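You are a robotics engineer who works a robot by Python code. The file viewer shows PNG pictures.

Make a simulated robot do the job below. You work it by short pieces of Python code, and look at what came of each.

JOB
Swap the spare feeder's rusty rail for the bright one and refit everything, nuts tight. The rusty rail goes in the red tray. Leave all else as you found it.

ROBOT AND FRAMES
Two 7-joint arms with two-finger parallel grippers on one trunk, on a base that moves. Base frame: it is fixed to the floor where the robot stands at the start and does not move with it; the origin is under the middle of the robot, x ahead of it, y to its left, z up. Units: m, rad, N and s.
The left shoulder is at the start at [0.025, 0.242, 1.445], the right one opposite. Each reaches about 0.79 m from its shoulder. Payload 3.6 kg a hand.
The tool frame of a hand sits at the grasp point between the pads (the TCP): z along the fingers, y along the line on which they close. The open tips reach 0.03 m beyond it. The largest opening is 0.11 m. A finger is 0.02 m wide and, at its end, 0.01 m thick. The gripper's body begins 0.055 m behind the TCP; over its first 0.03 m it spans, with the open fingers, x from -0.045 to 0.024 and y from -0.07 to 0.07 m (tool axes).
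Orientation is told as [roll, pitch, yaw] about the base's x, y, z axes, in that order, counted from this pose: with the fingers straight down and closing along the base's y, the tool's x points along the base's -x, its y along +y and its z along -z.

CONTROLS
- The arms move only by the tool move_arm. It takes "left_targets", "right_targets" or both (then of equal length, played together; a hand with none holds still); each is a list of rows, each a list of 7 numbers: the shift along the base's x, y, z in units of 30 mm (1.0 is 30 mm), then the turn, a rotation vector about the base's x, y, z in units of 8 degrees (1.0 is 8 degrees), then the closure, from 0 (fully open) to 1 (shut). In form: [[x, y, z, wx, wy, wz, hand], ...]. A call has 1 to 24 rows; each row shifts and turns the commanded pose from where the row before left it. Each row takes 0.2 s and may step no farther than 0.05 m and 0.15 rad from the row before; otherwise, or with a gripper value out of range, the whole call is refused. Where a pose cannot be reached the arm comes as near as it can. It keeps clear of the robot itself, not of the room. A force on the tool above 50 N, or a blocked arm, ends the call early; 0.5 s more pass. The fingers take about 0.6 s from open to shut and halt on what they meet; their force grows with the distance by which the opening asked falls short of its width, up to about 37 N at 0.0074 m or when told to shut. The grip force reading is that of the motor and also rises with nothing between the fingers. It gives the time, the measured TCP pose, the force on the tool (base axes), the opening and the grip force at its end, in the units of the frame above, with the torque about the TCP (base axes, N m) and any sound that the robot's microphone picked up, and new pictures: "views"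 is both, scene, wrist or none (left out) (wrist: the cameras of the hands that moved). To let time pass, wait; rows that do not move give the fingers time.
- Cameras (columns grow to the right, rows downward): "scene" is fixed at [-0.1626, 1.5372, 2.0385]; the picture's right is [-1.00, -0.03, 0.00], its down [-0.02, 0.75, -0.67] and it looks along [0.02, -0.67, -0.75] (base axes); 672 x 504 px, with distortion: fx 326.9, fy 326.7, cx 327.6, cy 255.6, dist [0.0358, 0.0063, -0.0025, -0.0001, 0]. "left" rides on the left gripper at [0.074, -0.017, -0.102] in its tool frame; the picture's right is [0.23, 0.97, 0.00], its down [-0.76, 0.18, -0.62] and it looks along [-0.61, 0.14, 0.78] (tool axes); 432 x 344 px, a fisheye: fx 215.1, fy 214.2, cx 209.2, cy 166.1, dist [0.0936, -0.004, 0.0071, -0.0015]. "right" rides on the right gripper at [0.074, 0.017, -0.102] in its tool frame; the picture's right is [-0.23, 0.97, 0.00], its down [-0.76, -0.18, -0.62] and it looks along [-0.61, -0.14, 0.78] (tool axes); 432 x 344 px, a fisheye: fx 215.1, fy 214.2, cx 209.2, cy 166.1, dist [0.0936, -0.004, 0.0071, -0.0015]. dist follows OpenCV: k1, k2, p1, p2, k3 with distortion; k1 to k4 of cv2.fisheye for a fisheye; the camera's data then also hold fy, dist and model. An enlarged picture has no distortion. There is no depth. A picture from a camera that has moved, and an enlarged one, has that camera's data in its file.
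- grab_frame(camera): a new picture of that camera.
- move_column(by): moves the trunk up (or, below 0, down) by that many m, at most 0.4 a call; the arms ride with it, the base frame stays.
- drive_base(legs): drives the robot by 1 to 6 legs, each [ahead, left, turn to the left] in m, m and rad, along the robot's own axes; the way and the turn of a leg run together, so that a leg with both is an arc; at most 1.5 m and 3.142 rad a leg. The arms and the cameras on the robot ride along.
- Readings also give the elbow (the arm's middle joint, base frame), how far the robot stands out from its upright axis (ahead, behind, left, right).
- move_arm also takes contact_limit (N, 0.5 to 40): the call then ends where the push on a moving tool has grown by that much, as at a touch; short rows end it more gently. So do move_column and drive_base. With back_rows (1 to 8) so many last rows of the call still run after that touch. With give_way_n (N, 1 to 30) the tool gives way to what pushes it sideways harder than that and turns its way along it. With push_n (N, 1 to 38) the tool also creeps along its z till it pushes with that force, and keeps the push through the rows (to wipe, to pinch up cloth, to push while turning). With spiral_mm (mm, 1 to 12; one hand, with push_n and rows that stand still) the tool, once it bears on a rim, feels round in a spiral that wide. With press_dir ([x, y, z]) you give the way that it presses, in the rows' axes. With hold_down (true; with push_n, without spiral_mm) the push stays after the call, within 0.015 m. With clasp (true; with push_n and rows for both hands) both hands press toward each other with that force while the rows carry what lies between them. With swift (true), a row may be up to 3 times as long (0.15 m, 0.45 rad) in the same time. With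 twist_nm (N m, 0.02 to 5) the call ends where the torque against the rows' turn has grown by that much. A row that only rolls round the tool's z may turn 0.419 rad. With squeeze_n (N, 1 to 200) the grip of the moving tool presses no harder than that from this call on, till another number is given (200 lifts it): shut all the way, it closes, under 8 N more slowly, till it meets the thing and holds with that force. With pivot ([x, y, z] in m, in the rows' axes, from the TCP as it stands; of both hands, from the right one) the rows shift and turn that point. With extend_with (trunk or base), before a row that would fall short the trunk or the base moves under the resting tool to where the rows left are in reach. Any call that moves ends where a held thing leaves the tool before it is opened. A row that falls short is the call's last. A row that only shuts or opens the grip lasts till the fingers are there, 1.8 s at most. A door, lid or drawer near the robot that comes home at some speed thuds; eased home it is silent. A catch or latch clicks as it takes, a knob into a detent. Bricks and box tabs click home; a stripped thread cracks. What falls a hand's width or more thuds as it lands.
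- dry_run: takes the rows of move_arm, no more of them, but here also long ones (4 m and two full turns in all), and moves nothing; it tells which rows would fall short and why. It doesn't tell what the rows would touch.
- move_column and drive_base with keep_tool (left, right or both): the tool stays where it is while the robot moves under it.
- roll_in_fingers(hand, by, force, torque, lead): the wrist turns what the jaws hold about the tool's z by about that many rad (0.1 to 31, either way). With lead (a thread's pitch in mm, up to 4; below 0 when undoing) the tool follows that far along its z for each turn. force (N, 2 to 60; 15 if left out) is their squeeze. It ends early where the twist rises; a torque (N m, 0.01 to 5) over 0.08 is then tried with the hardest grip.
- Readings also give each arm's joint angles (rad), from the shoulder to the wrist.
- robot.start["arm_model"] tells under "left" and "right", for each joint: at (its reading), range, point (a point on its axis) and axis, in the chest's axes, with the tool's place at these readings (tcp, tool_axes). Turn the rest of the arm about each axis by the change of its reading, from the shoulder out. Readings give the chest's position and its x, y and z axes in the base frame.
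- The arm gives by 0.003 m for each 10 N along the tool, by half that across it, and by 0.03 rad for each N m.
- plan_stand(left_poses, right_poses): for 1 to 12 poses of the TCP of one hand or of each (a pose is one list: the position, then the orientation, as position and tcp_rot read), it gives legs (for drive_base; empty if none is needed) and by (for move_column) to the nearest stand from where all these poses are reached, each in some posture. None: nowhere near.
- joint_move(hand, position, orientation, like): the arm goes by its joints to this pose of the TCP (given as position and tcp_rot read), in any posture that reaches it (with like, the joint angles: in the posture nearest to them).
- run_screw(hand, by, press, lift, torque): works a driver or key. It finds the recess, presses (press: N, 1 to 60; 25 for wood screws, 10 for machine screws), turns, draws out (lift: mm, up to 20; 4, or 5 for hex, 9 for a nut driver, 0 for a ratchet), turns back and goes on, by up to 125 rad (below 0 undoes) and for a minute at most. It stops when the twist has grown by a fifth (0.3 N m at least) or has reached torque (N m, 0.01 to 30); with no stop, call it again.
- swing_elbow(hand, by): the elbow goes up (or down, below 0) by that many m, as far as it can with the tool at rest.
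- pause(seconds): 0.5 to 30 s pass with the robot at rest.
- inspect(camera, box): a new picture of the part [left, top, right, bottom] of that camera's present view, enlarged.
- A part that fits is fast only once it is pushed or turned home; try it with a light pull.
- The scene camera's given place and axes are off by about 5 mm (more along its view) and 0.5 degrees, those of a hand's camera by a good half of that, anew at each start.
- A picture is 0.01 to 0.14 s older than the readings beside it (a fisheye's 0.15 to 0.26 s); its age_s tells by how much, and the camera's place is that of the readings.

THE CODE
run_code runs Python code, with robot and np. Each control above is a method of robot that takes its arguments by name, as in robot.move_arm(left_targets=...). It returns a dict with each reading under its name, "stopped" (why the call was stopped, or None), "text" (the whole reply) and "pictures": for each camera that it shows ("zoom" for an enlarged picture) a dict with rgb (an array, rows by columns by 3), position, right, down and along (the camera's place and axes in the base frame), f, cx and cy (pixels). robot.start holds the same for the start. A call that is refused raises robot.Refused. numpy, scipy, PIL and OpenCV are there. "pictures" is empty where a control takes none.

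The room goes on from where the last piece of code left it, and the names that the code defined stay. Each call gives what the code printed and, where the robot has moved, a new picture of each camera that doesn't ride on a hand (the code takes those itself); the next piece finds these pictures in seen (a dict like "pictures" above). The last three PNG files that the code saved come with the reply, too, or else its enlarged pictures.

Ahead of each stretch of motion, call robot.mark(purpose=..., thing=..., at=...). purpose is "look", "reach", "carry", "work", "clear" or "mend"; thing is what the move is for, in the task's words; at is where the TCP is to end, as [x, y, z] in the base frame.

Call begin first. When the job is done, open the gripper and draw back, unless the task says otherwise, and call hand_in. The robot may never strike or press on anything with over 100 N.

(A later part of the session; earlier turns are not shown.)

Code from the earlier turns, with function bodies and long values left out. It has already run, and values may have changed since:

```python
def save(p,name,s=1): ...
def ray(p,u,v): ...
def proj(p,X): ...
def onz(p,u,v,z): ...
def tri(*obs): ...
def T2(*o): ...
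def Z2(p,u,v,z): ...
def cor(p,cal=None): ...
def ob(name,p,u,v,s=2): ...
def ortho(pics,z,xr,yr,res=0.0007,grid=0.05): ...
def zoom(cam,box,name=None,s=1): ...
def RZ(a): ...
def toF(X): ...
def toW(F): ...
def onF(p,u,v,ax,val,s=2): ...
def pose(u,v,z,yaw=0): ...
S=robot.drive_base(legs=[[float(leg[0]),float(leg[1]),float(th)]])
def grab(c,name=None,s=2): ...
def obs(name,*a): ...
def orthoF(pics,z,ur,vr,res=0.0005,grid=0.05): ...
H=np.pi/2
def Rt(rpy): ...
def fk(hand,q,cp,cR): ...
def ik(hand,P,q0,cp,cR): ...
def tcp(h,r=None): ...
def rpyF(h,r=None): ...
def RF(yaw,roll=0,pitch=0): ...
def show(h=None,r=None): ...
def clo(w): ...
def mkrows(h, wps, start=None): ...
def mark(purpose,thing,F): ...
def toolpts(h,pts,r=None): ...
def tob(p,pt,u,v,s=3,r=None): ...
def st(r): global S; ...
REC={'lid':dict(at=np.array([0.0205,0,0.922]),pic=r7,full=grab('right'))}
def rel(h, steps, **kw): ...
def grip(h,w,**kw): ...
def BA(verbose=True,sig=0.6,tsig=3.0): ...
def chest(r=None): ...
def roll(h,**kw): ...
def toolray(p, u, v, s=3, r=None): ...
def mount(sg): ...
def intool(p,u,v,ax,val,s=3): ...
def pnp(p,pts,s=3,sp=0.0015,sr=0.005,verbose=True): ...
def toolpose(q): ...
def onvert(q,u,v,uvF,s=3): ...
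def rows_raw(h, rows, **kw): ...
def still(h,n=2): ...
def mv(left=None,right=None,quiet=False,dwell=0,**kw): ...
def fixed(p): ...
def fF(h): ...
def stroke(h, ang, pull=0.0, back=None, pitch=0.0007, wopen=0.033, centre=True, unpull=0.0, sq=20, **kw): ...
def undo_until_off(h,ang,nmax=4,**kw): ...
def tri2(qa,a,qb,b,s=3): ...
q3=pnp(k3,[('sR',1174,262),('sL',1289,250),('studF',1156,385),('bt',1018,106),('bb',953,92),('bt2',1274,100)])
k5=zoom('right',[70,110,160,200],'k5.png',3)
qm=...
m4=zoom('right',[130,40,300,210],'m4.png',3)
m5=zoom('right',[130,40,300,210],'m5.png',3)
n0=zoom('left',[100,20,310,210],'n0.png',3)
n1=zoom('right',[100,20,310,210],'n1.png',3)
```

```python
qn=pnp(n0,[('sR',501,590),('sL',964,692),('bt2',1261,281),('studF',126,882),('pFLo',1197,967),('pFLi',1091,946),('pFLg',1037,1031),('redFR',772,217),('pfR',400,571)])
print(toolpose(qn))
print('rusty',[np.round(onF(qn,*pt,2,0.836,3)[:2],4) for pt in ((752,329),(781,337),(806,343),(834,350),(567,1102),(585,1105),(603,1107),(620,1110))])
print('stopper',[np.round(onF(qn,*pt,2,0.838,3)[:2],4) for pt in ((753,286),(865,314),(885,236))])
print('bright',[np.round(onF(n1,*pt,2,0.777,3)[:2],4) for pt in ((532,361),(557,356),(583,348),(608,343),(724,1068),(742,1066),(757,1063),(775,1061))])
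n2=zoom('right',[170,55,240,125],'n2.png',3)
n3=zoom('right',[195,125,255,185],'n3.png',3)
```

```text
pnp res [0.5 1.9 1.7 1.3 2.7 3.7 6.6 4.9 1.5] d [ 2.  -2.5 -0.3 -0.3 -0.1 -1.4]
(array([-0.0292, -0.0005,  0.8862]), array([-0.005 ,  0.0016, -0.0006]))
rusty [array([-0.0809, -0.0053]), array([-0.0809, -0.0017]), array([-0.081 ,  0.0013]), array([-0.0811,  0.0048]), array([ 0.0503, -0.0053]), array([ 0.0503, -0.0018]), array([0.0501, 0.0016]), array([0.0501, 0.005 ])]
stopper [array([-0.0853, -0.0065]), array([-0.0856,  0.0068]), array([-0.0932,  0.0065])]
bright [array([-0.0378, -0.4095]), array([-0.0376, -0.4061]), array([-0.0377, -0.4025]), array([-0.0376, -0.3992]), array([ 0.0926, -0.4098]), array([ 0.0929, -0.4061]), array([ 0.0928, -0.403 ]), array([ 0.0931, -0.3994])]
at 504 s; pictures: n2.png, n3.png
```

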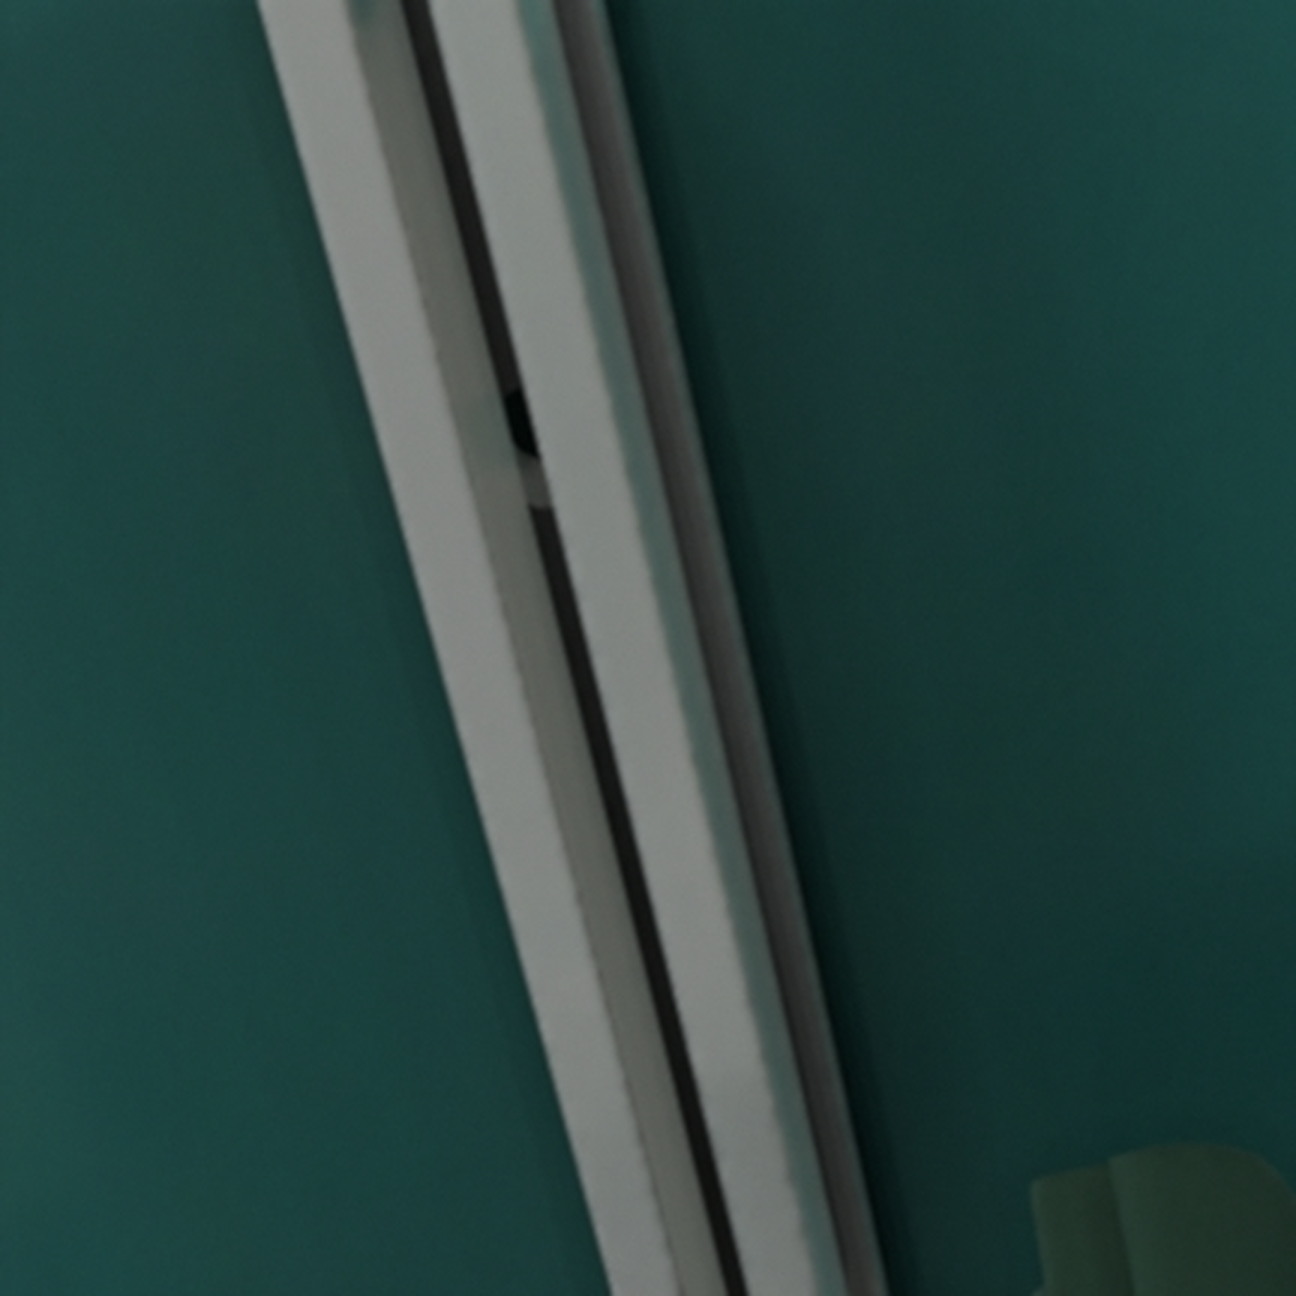

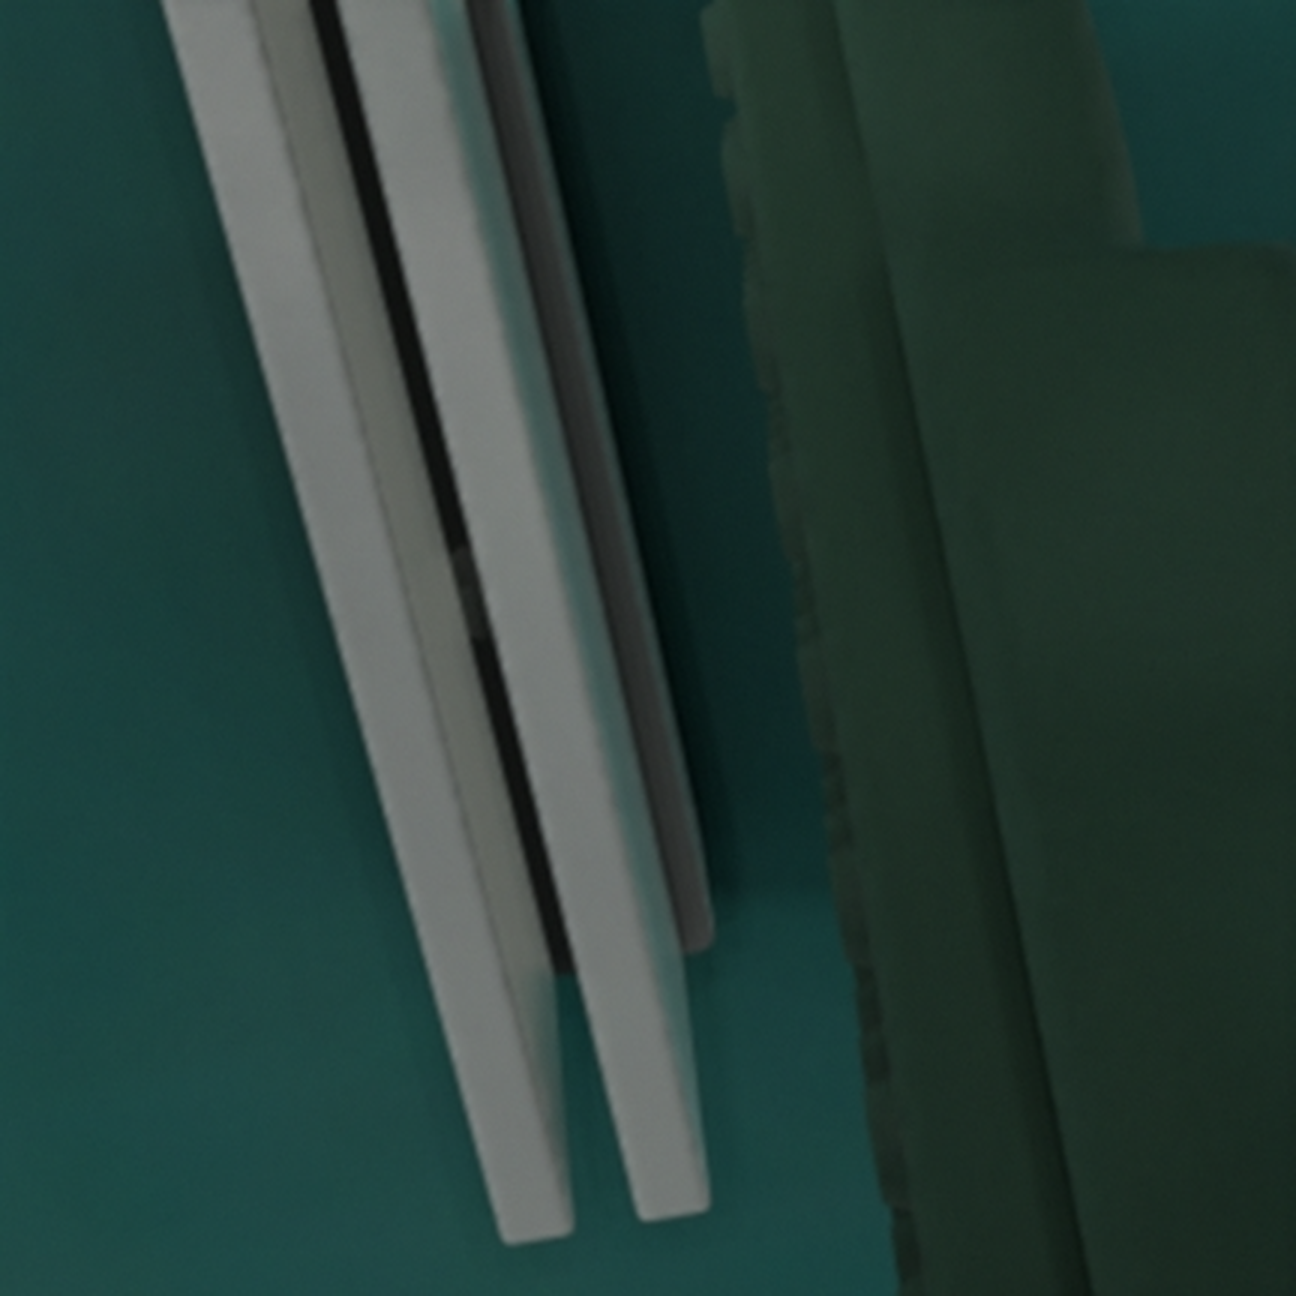

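```python
zf=onF(n3,562,972,0,0.0928,3)[2]; print('floor',zf)
print([np.round(onF(n2,*pt,2,zf,3),4) for pt in ((519,388),(543,508))],[np.round(onF(n3,*pt,2,zf,3),4) for pt in ((460,548),(483,638))])
rel('left',[(0.002,0.0002,-0.032,0,0.024,3),(0,0,0,0,None,2)])
n4=zoom('left',[100,0,310,200],'n4.png',3)
```

```text
floor 0.7568014003467218
[array([-0.0154, -0.4051,  0.7568]), array([-0.0097, -0.4053,  0.7568])] [array([ 0.0651, -0.4054,  0.7568]), array([ 0.0707, -0.4054,  0.7568])]
left F [-0.0244 -0.0007  0.8524] rot [-0.002  0.001  0.003] w 0.0243 g 0.0 f [-0.4 -0.3  0.1] tq [0.01, 0.03, 0.02] q [ 0.9   0.25 -1.22  1.64  1.54 -2.1   1.93]
  | left joints allow a turn about the tool's z of: [4.887, -1.047]
at 506 s; pictures: scene, n4.png
```

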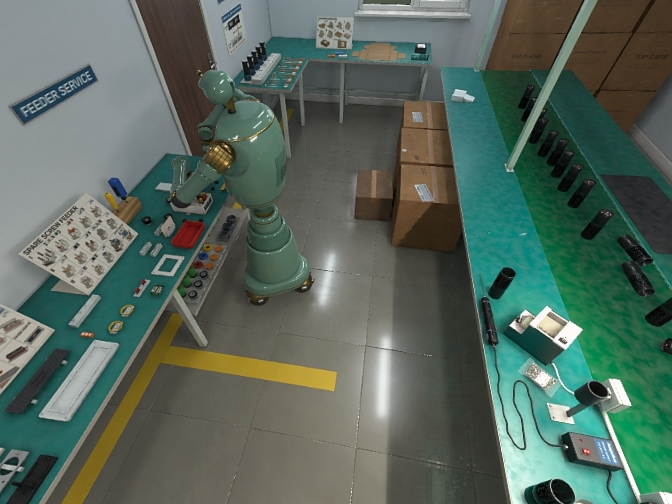

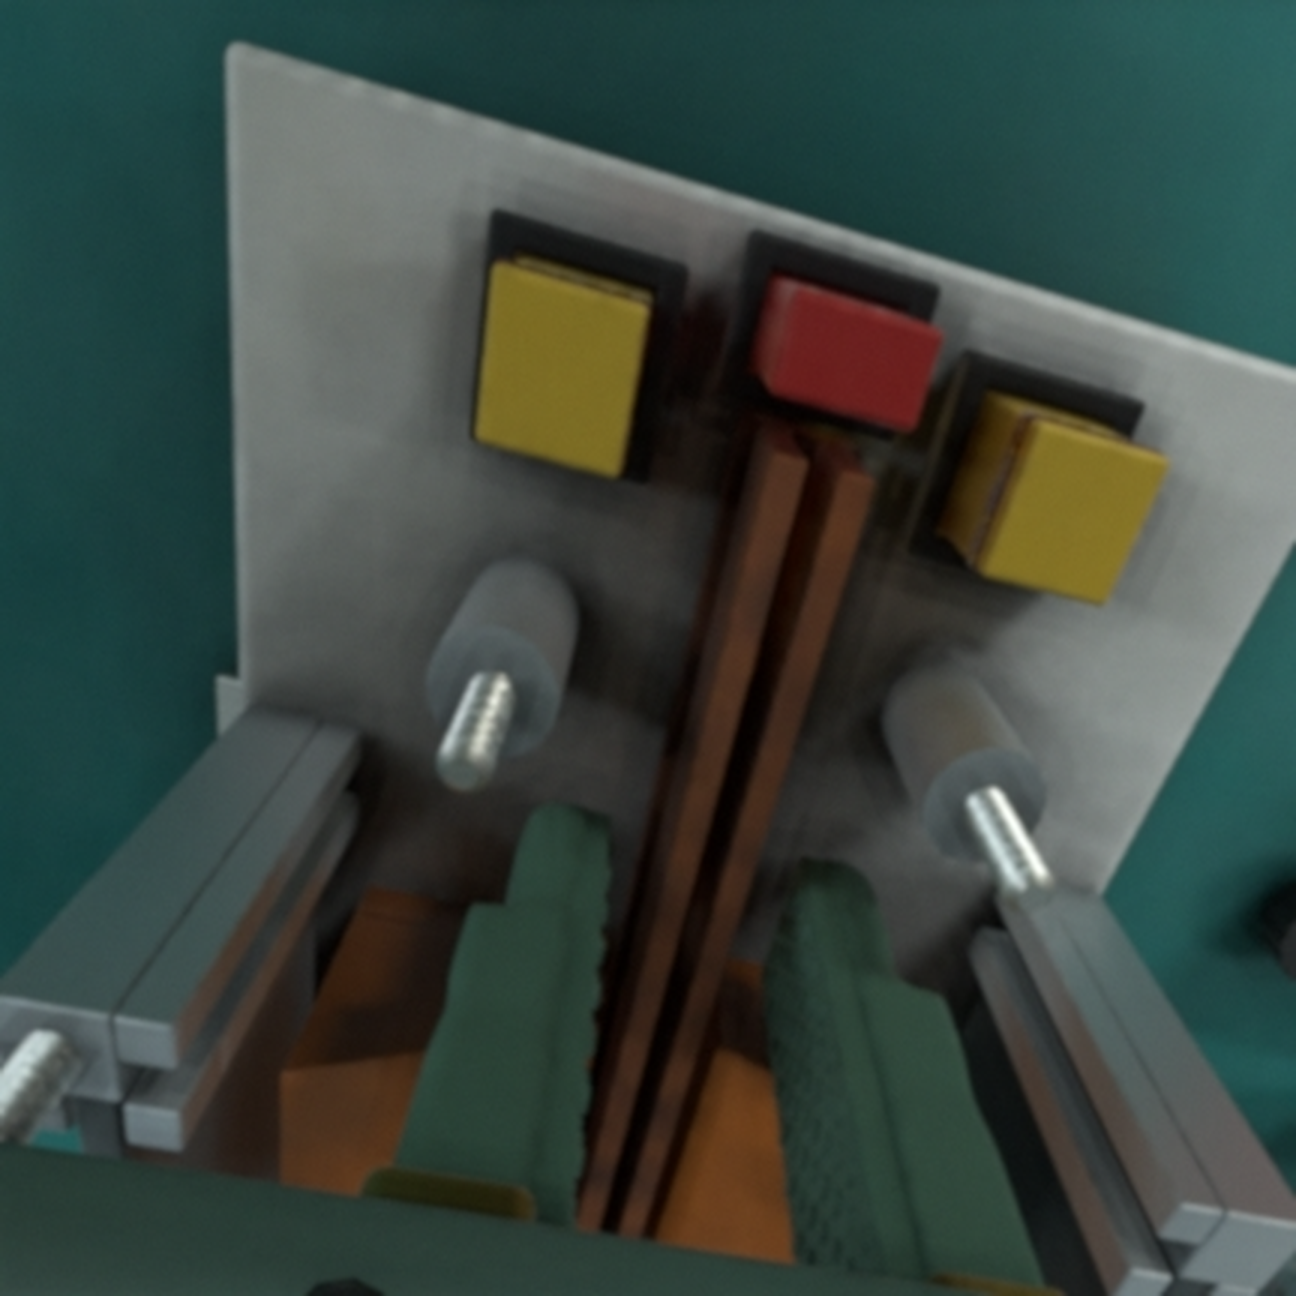

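```python
q=pnp(n4,[('sR',463,768),('sL',1029,888),('bt',232,42),('redFR',797,290),('pfR',361,737)]); t,e=toolpose(q); print(t,e)
print('rail in tool',[np.round(intool(n4,*pt,2,0.8524-0.836),4) for pt in ((773,452),(875,480),(590,1200),(652,1205))])
dv=float(np.clip(-0.0002-t[1],-0.002,0.002))
rows_raw('left',[(0,dv,0,0,0,0,clo(0.018)),(0,0,0,0,0,0,1)]+[(0,0,0,0,0,0,1)]*2,squeeze_n=30)
```

```text
pnp res [0.6 1.8 1.4 1.2 2.9] d [ 4.8  6.5  0.9 -1.1  2.1  0.5]
[-0.0243  0.0002  0.8542] [0.0039 0.0055 0.0035]
rail in tool [array([ 0.0562, -0.0054,  0.0164]), array([0.0562, 0.0048, 0.0164]), array([-0.0469, -0.0045,  0.0164]), array([-0.0458,  0.005 ,  0.0164])]
left F [-0.0255 -0.0026  0.8546] rot [0.    0.003 0.003] w 0.0098 g 28.5 f [-0.4 -0.8 -0.3] tq [0.0, 0.02, 0.0] q [ 0.9   0.25 -1.23  1.64  1.54 -2.1   1.93]
  | left joints allow a turn about the tool's z of: [4.887, -1.047]
at 507 s; pictures: scene
```

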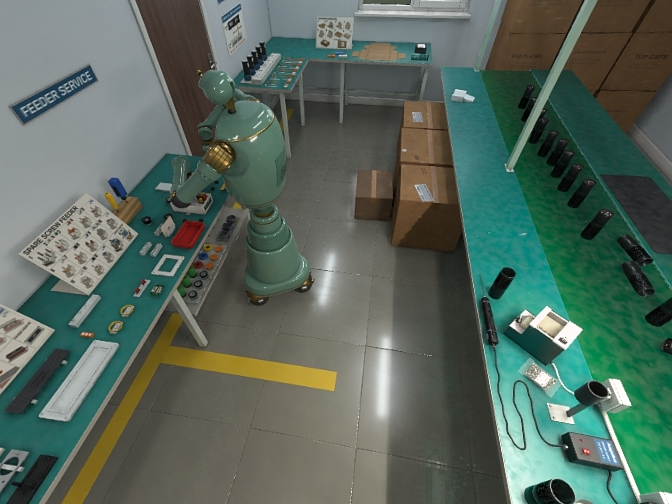

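```python
n5=zoom('left',[100,0,310,200],'n5.png',3)
mark('carry','rusty rail',(-0.095,0.26,0.80))
rel('left',[(0,0,0.012,0,None,4),(0,0,0.03,0,None,6)],contact_limit=12)
n6=zoom('left',[100,0,310,200],'n6.png',3)
```

```text
left F [-0.0239 -0.0009  0.8933] rot [0.001 0.003 0.003] w 0.0098 g 28.6 f [ 0.4 -0.  -2.2] tq [-0.01, 0.04, 0.0] q [ 0.99  0.26 -1.24  1.71  1.7  -2.19  2.05]
  | left joints allow a turn about the tool's z of: [5.061, -0.873]
at 510 s; pictures: scene, n5.png, n6.png
```

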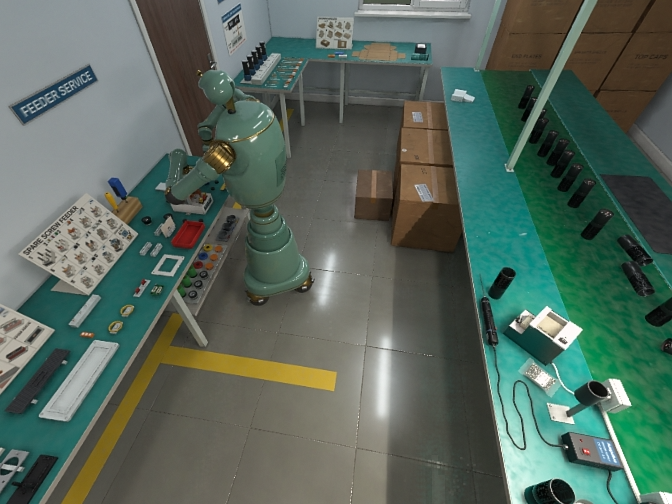

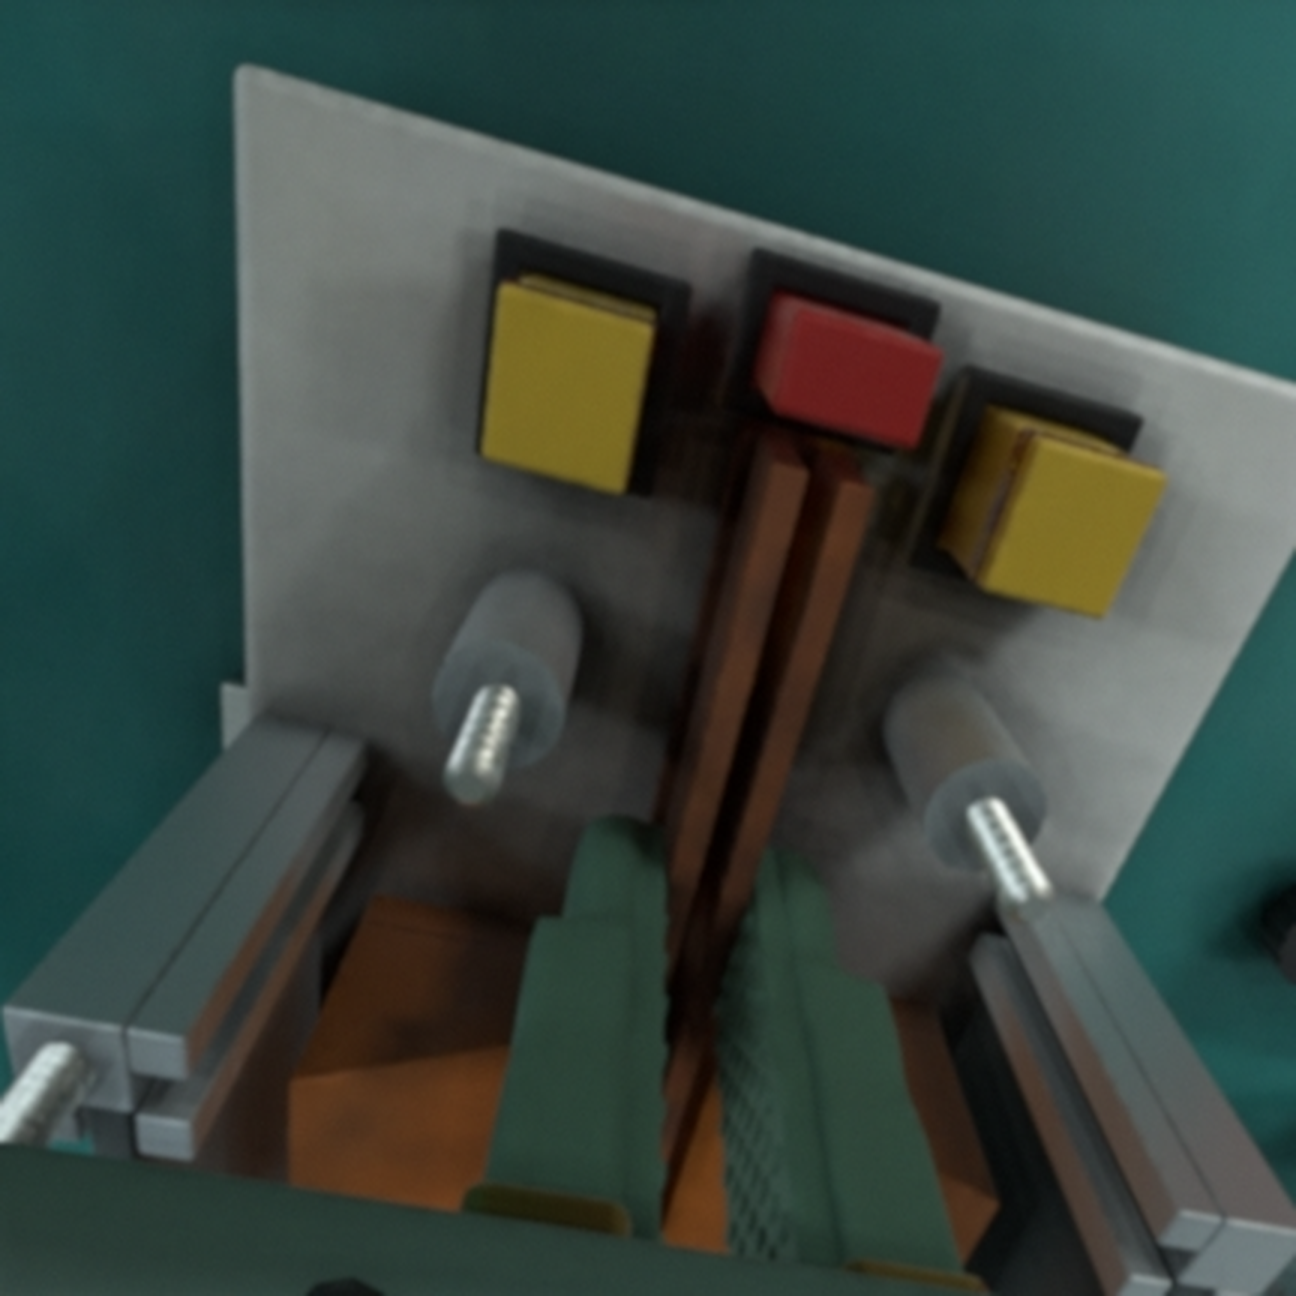

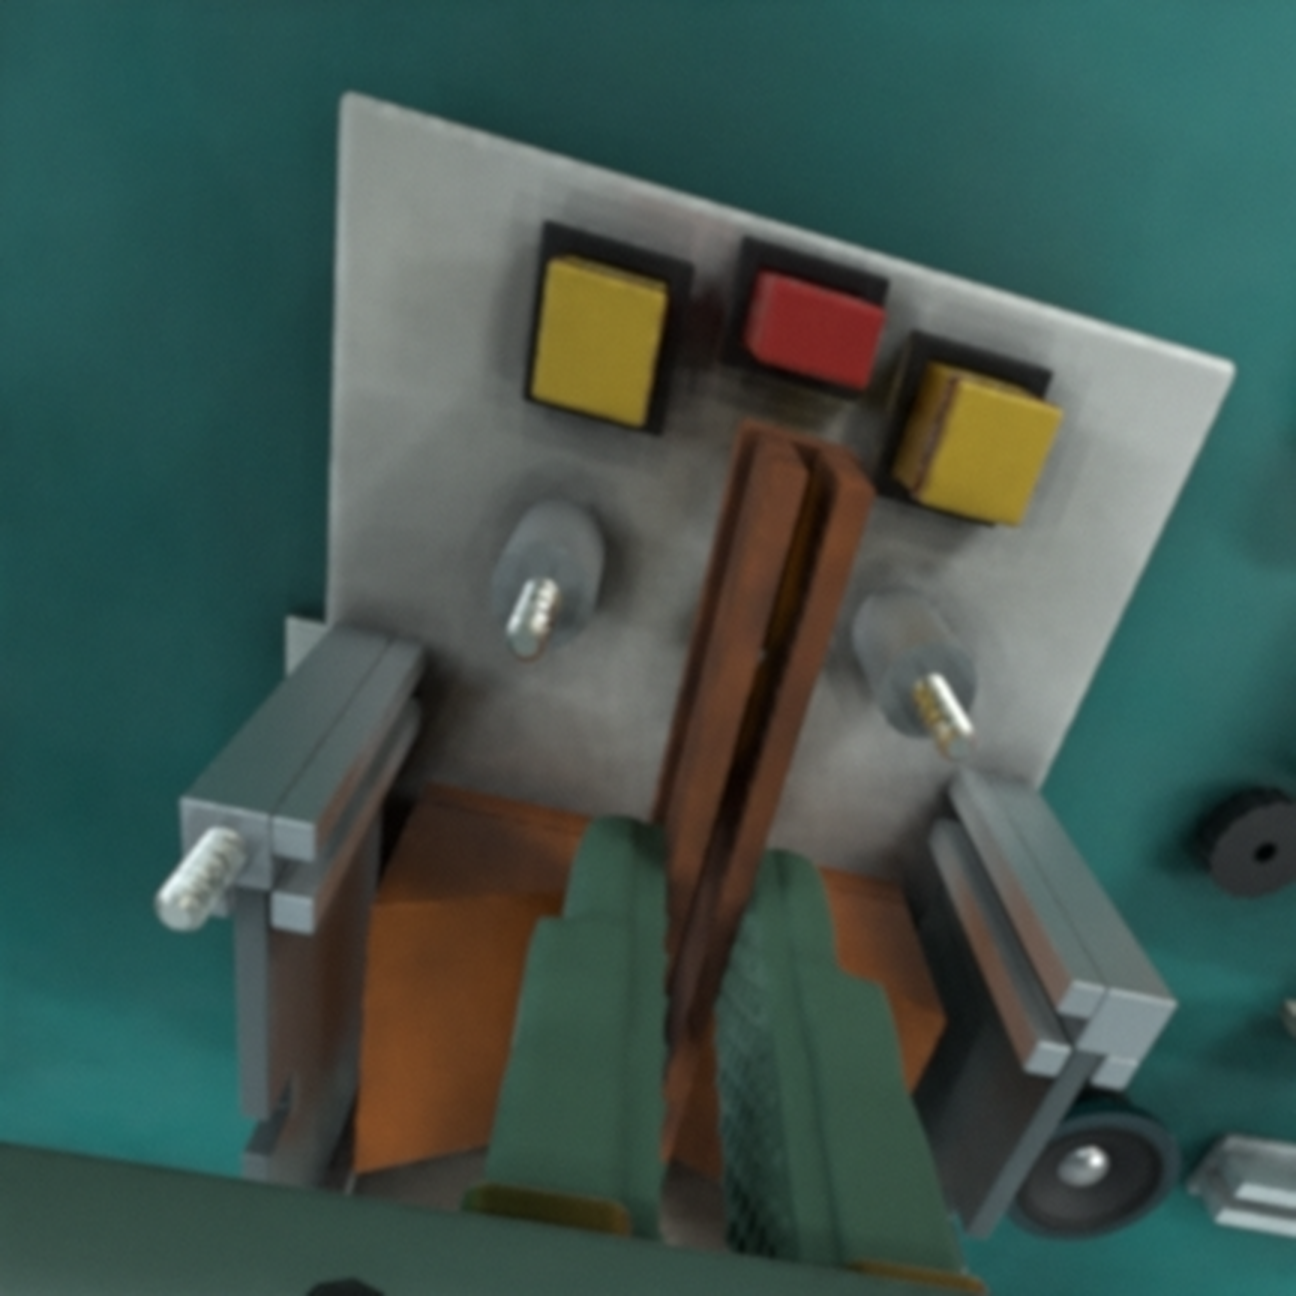

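```python
mv(left=[(None,None,0.96,None,None,0.035),(-0.06,0.12,0.96,-0.7,None,0.035),(-0.095,0.265,0.90,-H,None,0.035),(-0.095,0.265,0.855,None,None,0.025)],dwell=2)
n7=grab('left','n7.png',3)
```

```text
left F [-0.0967  0.2675  0.8569] rot [-0.005  0.    -1.572] w 0.0098 g 27.6 f [ 0.1  0.4 -1.9] tq [0.01, -0.03, -0.01] q [ 0.18  0.85 -0.43  2.14  1.55 -2.14 -0.12]
  | left joints allow a turn about the tool's z of: [2.793, -3.142]
at 513 s; pictures: scene, n7.png
```

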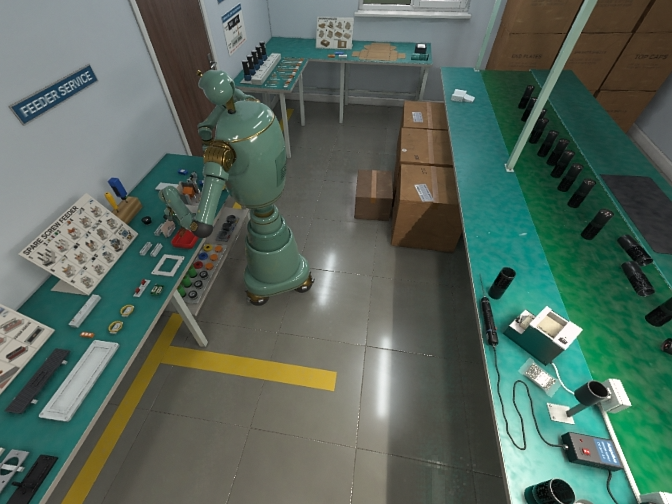

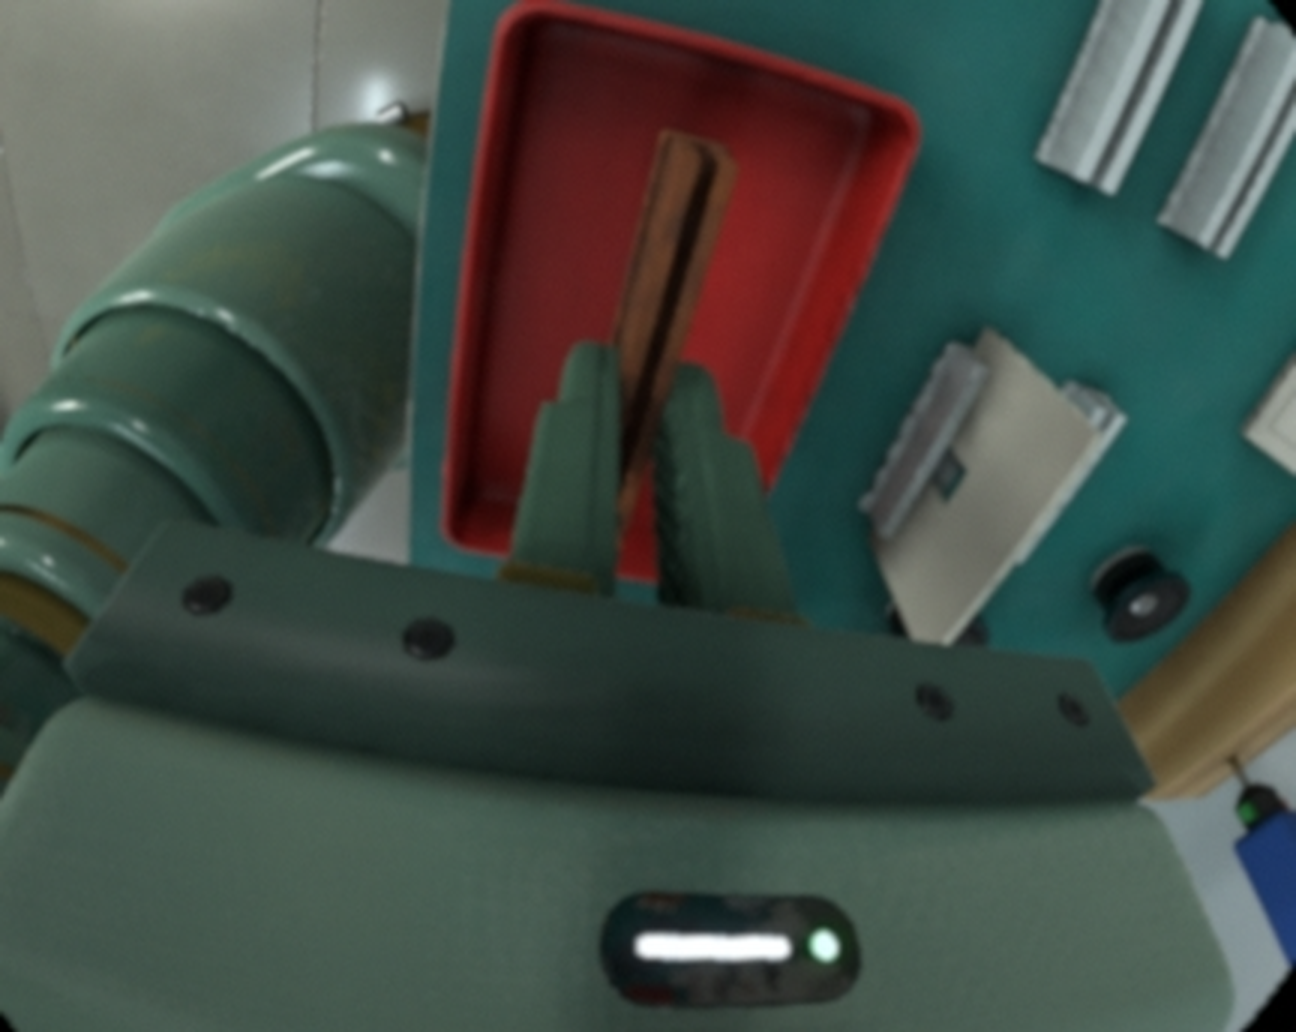

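```python
print([l for l in S['text'].split('\n') if 'elbow' in l])
print([k for k in S.keys()])
print('elbow F',toF(np.array(S['left_elbow'])))
print('rim',[np.round(onF(n7,*pt,2,0.785,3)[:2],4) for pt in ((530,12),(905,120),(455,535),(640,575),(700,50),(470,300),(850,290))])
print('floor',[np.round(onF(n7,*pt,2,0.753,3)[:2],4) for pt in ((540,45),(865,125),(480,505),(510,250),(800,310))])
```

```text
['left_elbow: [0.4437, 0.4736, 1.0245]', 'right_elbow: [0.4687, -0.4887, 1.207]']
['stopped', 'text', 'time', 'left_position', 'left_tcp_rot', 'left_ft_force', 'left_mean force', 'left_wrist_torque', 'left_width', 'left_grip_force', 'left_joint angles', 'left_elbow', 'right_position', 'right_tcp_rot', 'right_ft_force', 'right_mean force', 'right_wrist_torque', 'right_width', 'right_grip_force', 'right_joint angles', 'right_elbow', "left joints allow a turn about the tool's z of", 'trunk travel left (down, up)', 'robot x, y, heading', 'stands out', 'chest position', 'chest axes', 'pictures']
elbow F [-0.3311  0.4358  1.0245]
rim [array([-0.14  ,  0.3406]), array([-0.0442,  0.3397]), array([-0.1424,  0.1725]), array([-0.0721,  0.1682]), array([-0.099 ,  0.3406]), array([-0.1444,  0.2635]), array([-0.0408,  0.2915])]
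floor [array([-0.1401,  0.3326]), array([-0.0425,  0.3346]), array([-0.138 ,  0.1613]), array([-0.1389,  0.2695]), array([-0.0411,  0.2714])]
at 513 s; pictures: none, as the robot has not moved
```

```python
mv(left=[(-0.093,0.264,0.815,None,None,0.022)],quiet=True)
rel('left',[(0,0,-0.024,0,None,8)],contact_limit=3.5)
n8=grab('left','n8.png',3)
```

```text
left F [-0.0918  0.2624  0.7979] rot [-0.003  0.    -1.572] w 0.0098 g 27.9 f [ 0.3  0.  -1.1] tq [0.03, 0.02, 0.04] q [ 0.13  0.73 -0.44  1.97  1.31 -1.99 -0.32]
STOPPED stopped in row 8 (left hand): the force on the tool changed by as much as was asked; the commanded pose now lies on the row's line, as far along as the tool got
  | left joints allow a turn about the tool's z of: [2.793, -3.84]
  | stopped in row 8 (left hand): the force on the tool changed by as much as was asked; the commanded pose now lies on the row's line, as far along as the tool got
at 516 s; pictures: scene, n8.png
```

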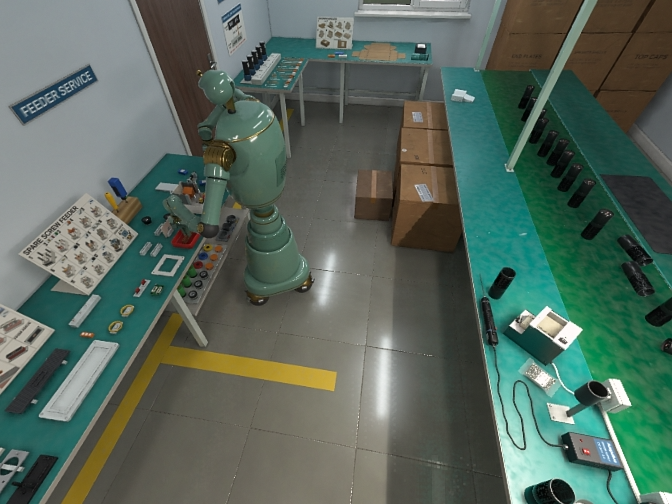

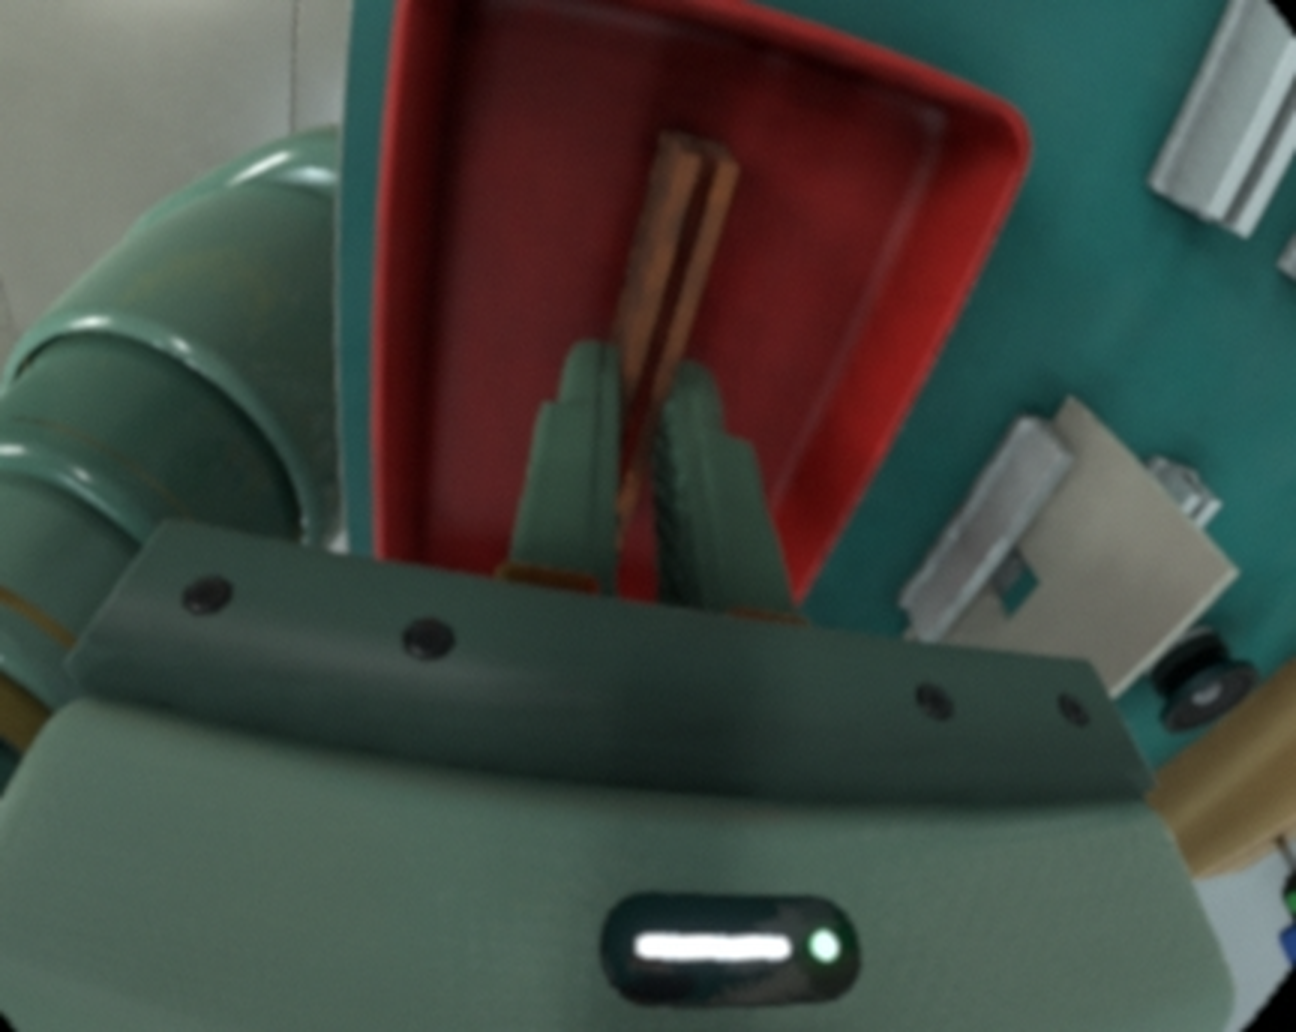

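```python
mark('clear','rusty rail',(-0.1,0.19,0.89))
grip('left',0.03)
mark('reach','bright rail',(0.0175,-0.4045,0.795))
mv(left=[(None,None,0.85,None,None,0.03),(-0.104,0.19,0.89,None,0.033,0.03)],
   right=[(0.0175,-0.4045,0.795,0.0,0.024,0.012)],dwell=2)
o0=zoom('right',[100,0,310,200],'o0.png',3)
o1=grab('left','o1.png',2)
```

```text
left F [-0.0913  0.2624  0.7976] rot [-0.005  0.    -1.572] w 0.0298 g 0.0 f [-0.3  0.2  0. ] tq [-0.01, -0.01, 0.0] q [ 0.13  0.72 -0.44  1.97  1.31 -1.99 -0.32]
  | left joints allow a turn about the tool's z of: [2.793, -3.84]
left F [-0.1067  0.1931  0.89  ] rot [-0.002 -0.008 -1.572] w 0.0337 g 0.0 f [ 0.4  0.8 -0.4] tq [-0.02, -0.01, -0.04] q [ 0.4   0.76 -0.68  2.26  1.71 -2.37  0.29]
right F [ 0.0175 -0.4063  0.7965] rot [-0.007  0.002  0.   ] w 0.0234 g 0.1 f [-0.8 -0.4  0.5] tq [-0.01, 0.02, -0.03] q [ 1.49  0.9  -2.16  1.46 -1.89  0.97 -2.79]
  | left joints allow a turn about the tool's z of: [3.316, -2.618]
  | right joints allow a turn about the tool's z of: [6.283, -0.175]
at 519 s; pictures: scene, o0.png, o1.png
```

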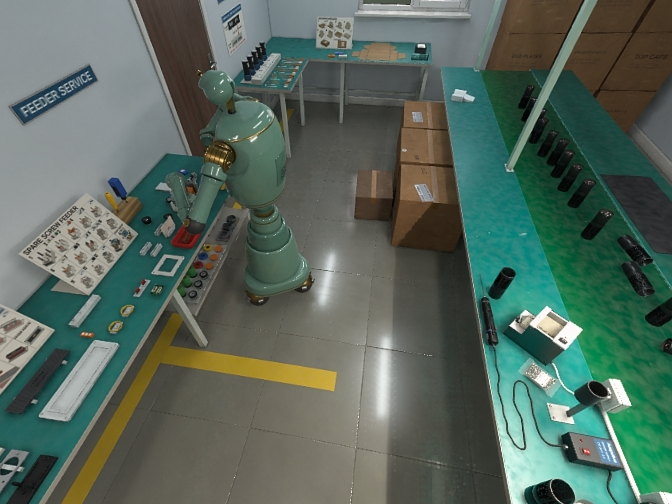

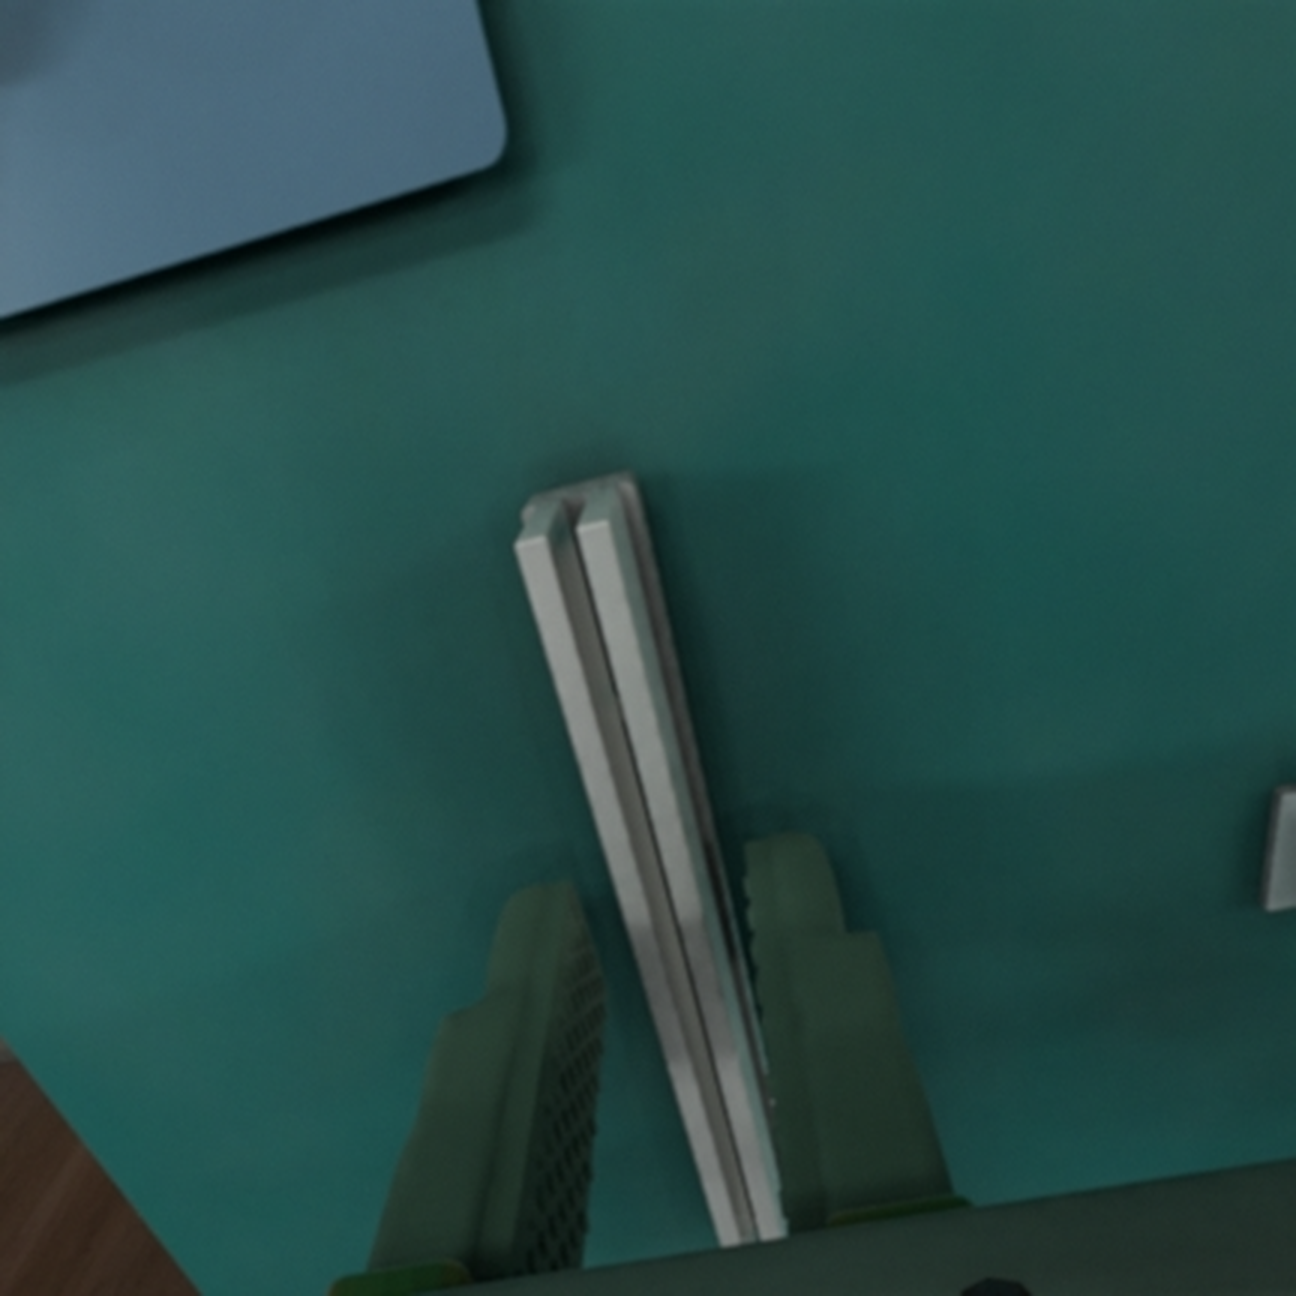

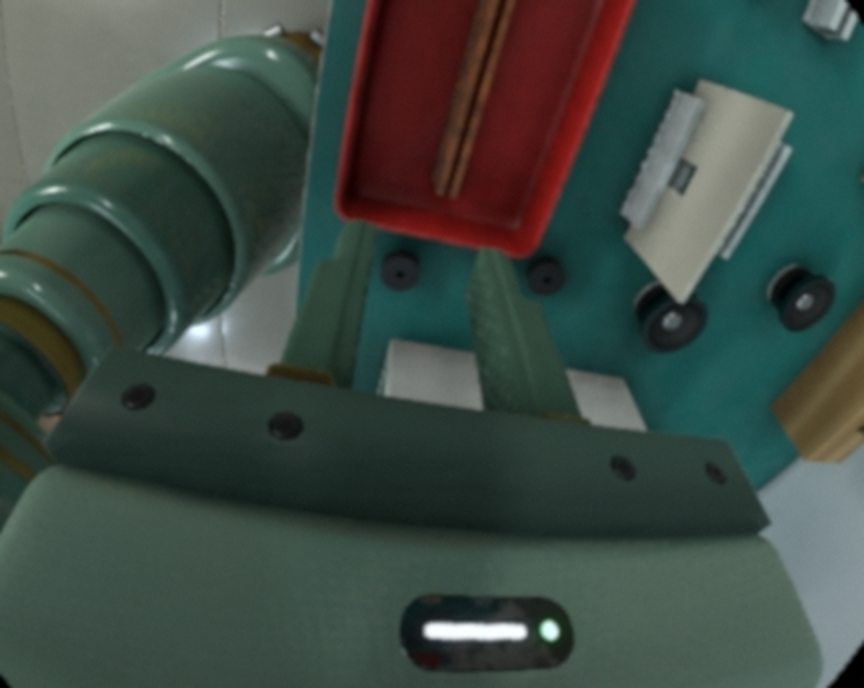

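```python
pts=[intool(o0,*pt,2,0.7958-0.777) for pt in ((515,544),(608,519),(721,1245),(785,1239))]; print(np.round(pts,4))
dy=float(np.mean([p[1] for p in pts]))-0.0005; print(dy)
rows_raw('right',[(0,float(np.clip(dy,-0.002,0.002)),-0.001,0,0,0,clo(0.017)),(0,0,0,0,0,0,1)]+[(0,0,0,0,0,0,1)]*2,squeeze_n=35)
o2=zoom('right',[100,0,310,200],'o2.png',3)
```

```text
[[ 0.0553 -0.004   0.0188]
 [ 0.0553  0.0064  0.0188]
 [-0.0572 -0.0044  0.0188]
 [-0.0582  0.0065  0.0188]]
0.0006250887682407954
right F [ 0.0179 -0.406   0.7962] rot [-0.008  0.001  0.002] w 0.0097 g 36.9 f [-0.4 -1.8  3.2] tq [-0.09, -0.07, -0.03] q [ 1.49  0.9  -2.16  1.46 -1.89  0.97 -2.78]
  | right joints allow a turn about the tool's z of: [6.283, -0.175]
at 520 s; pictures: scene, o2.png
```

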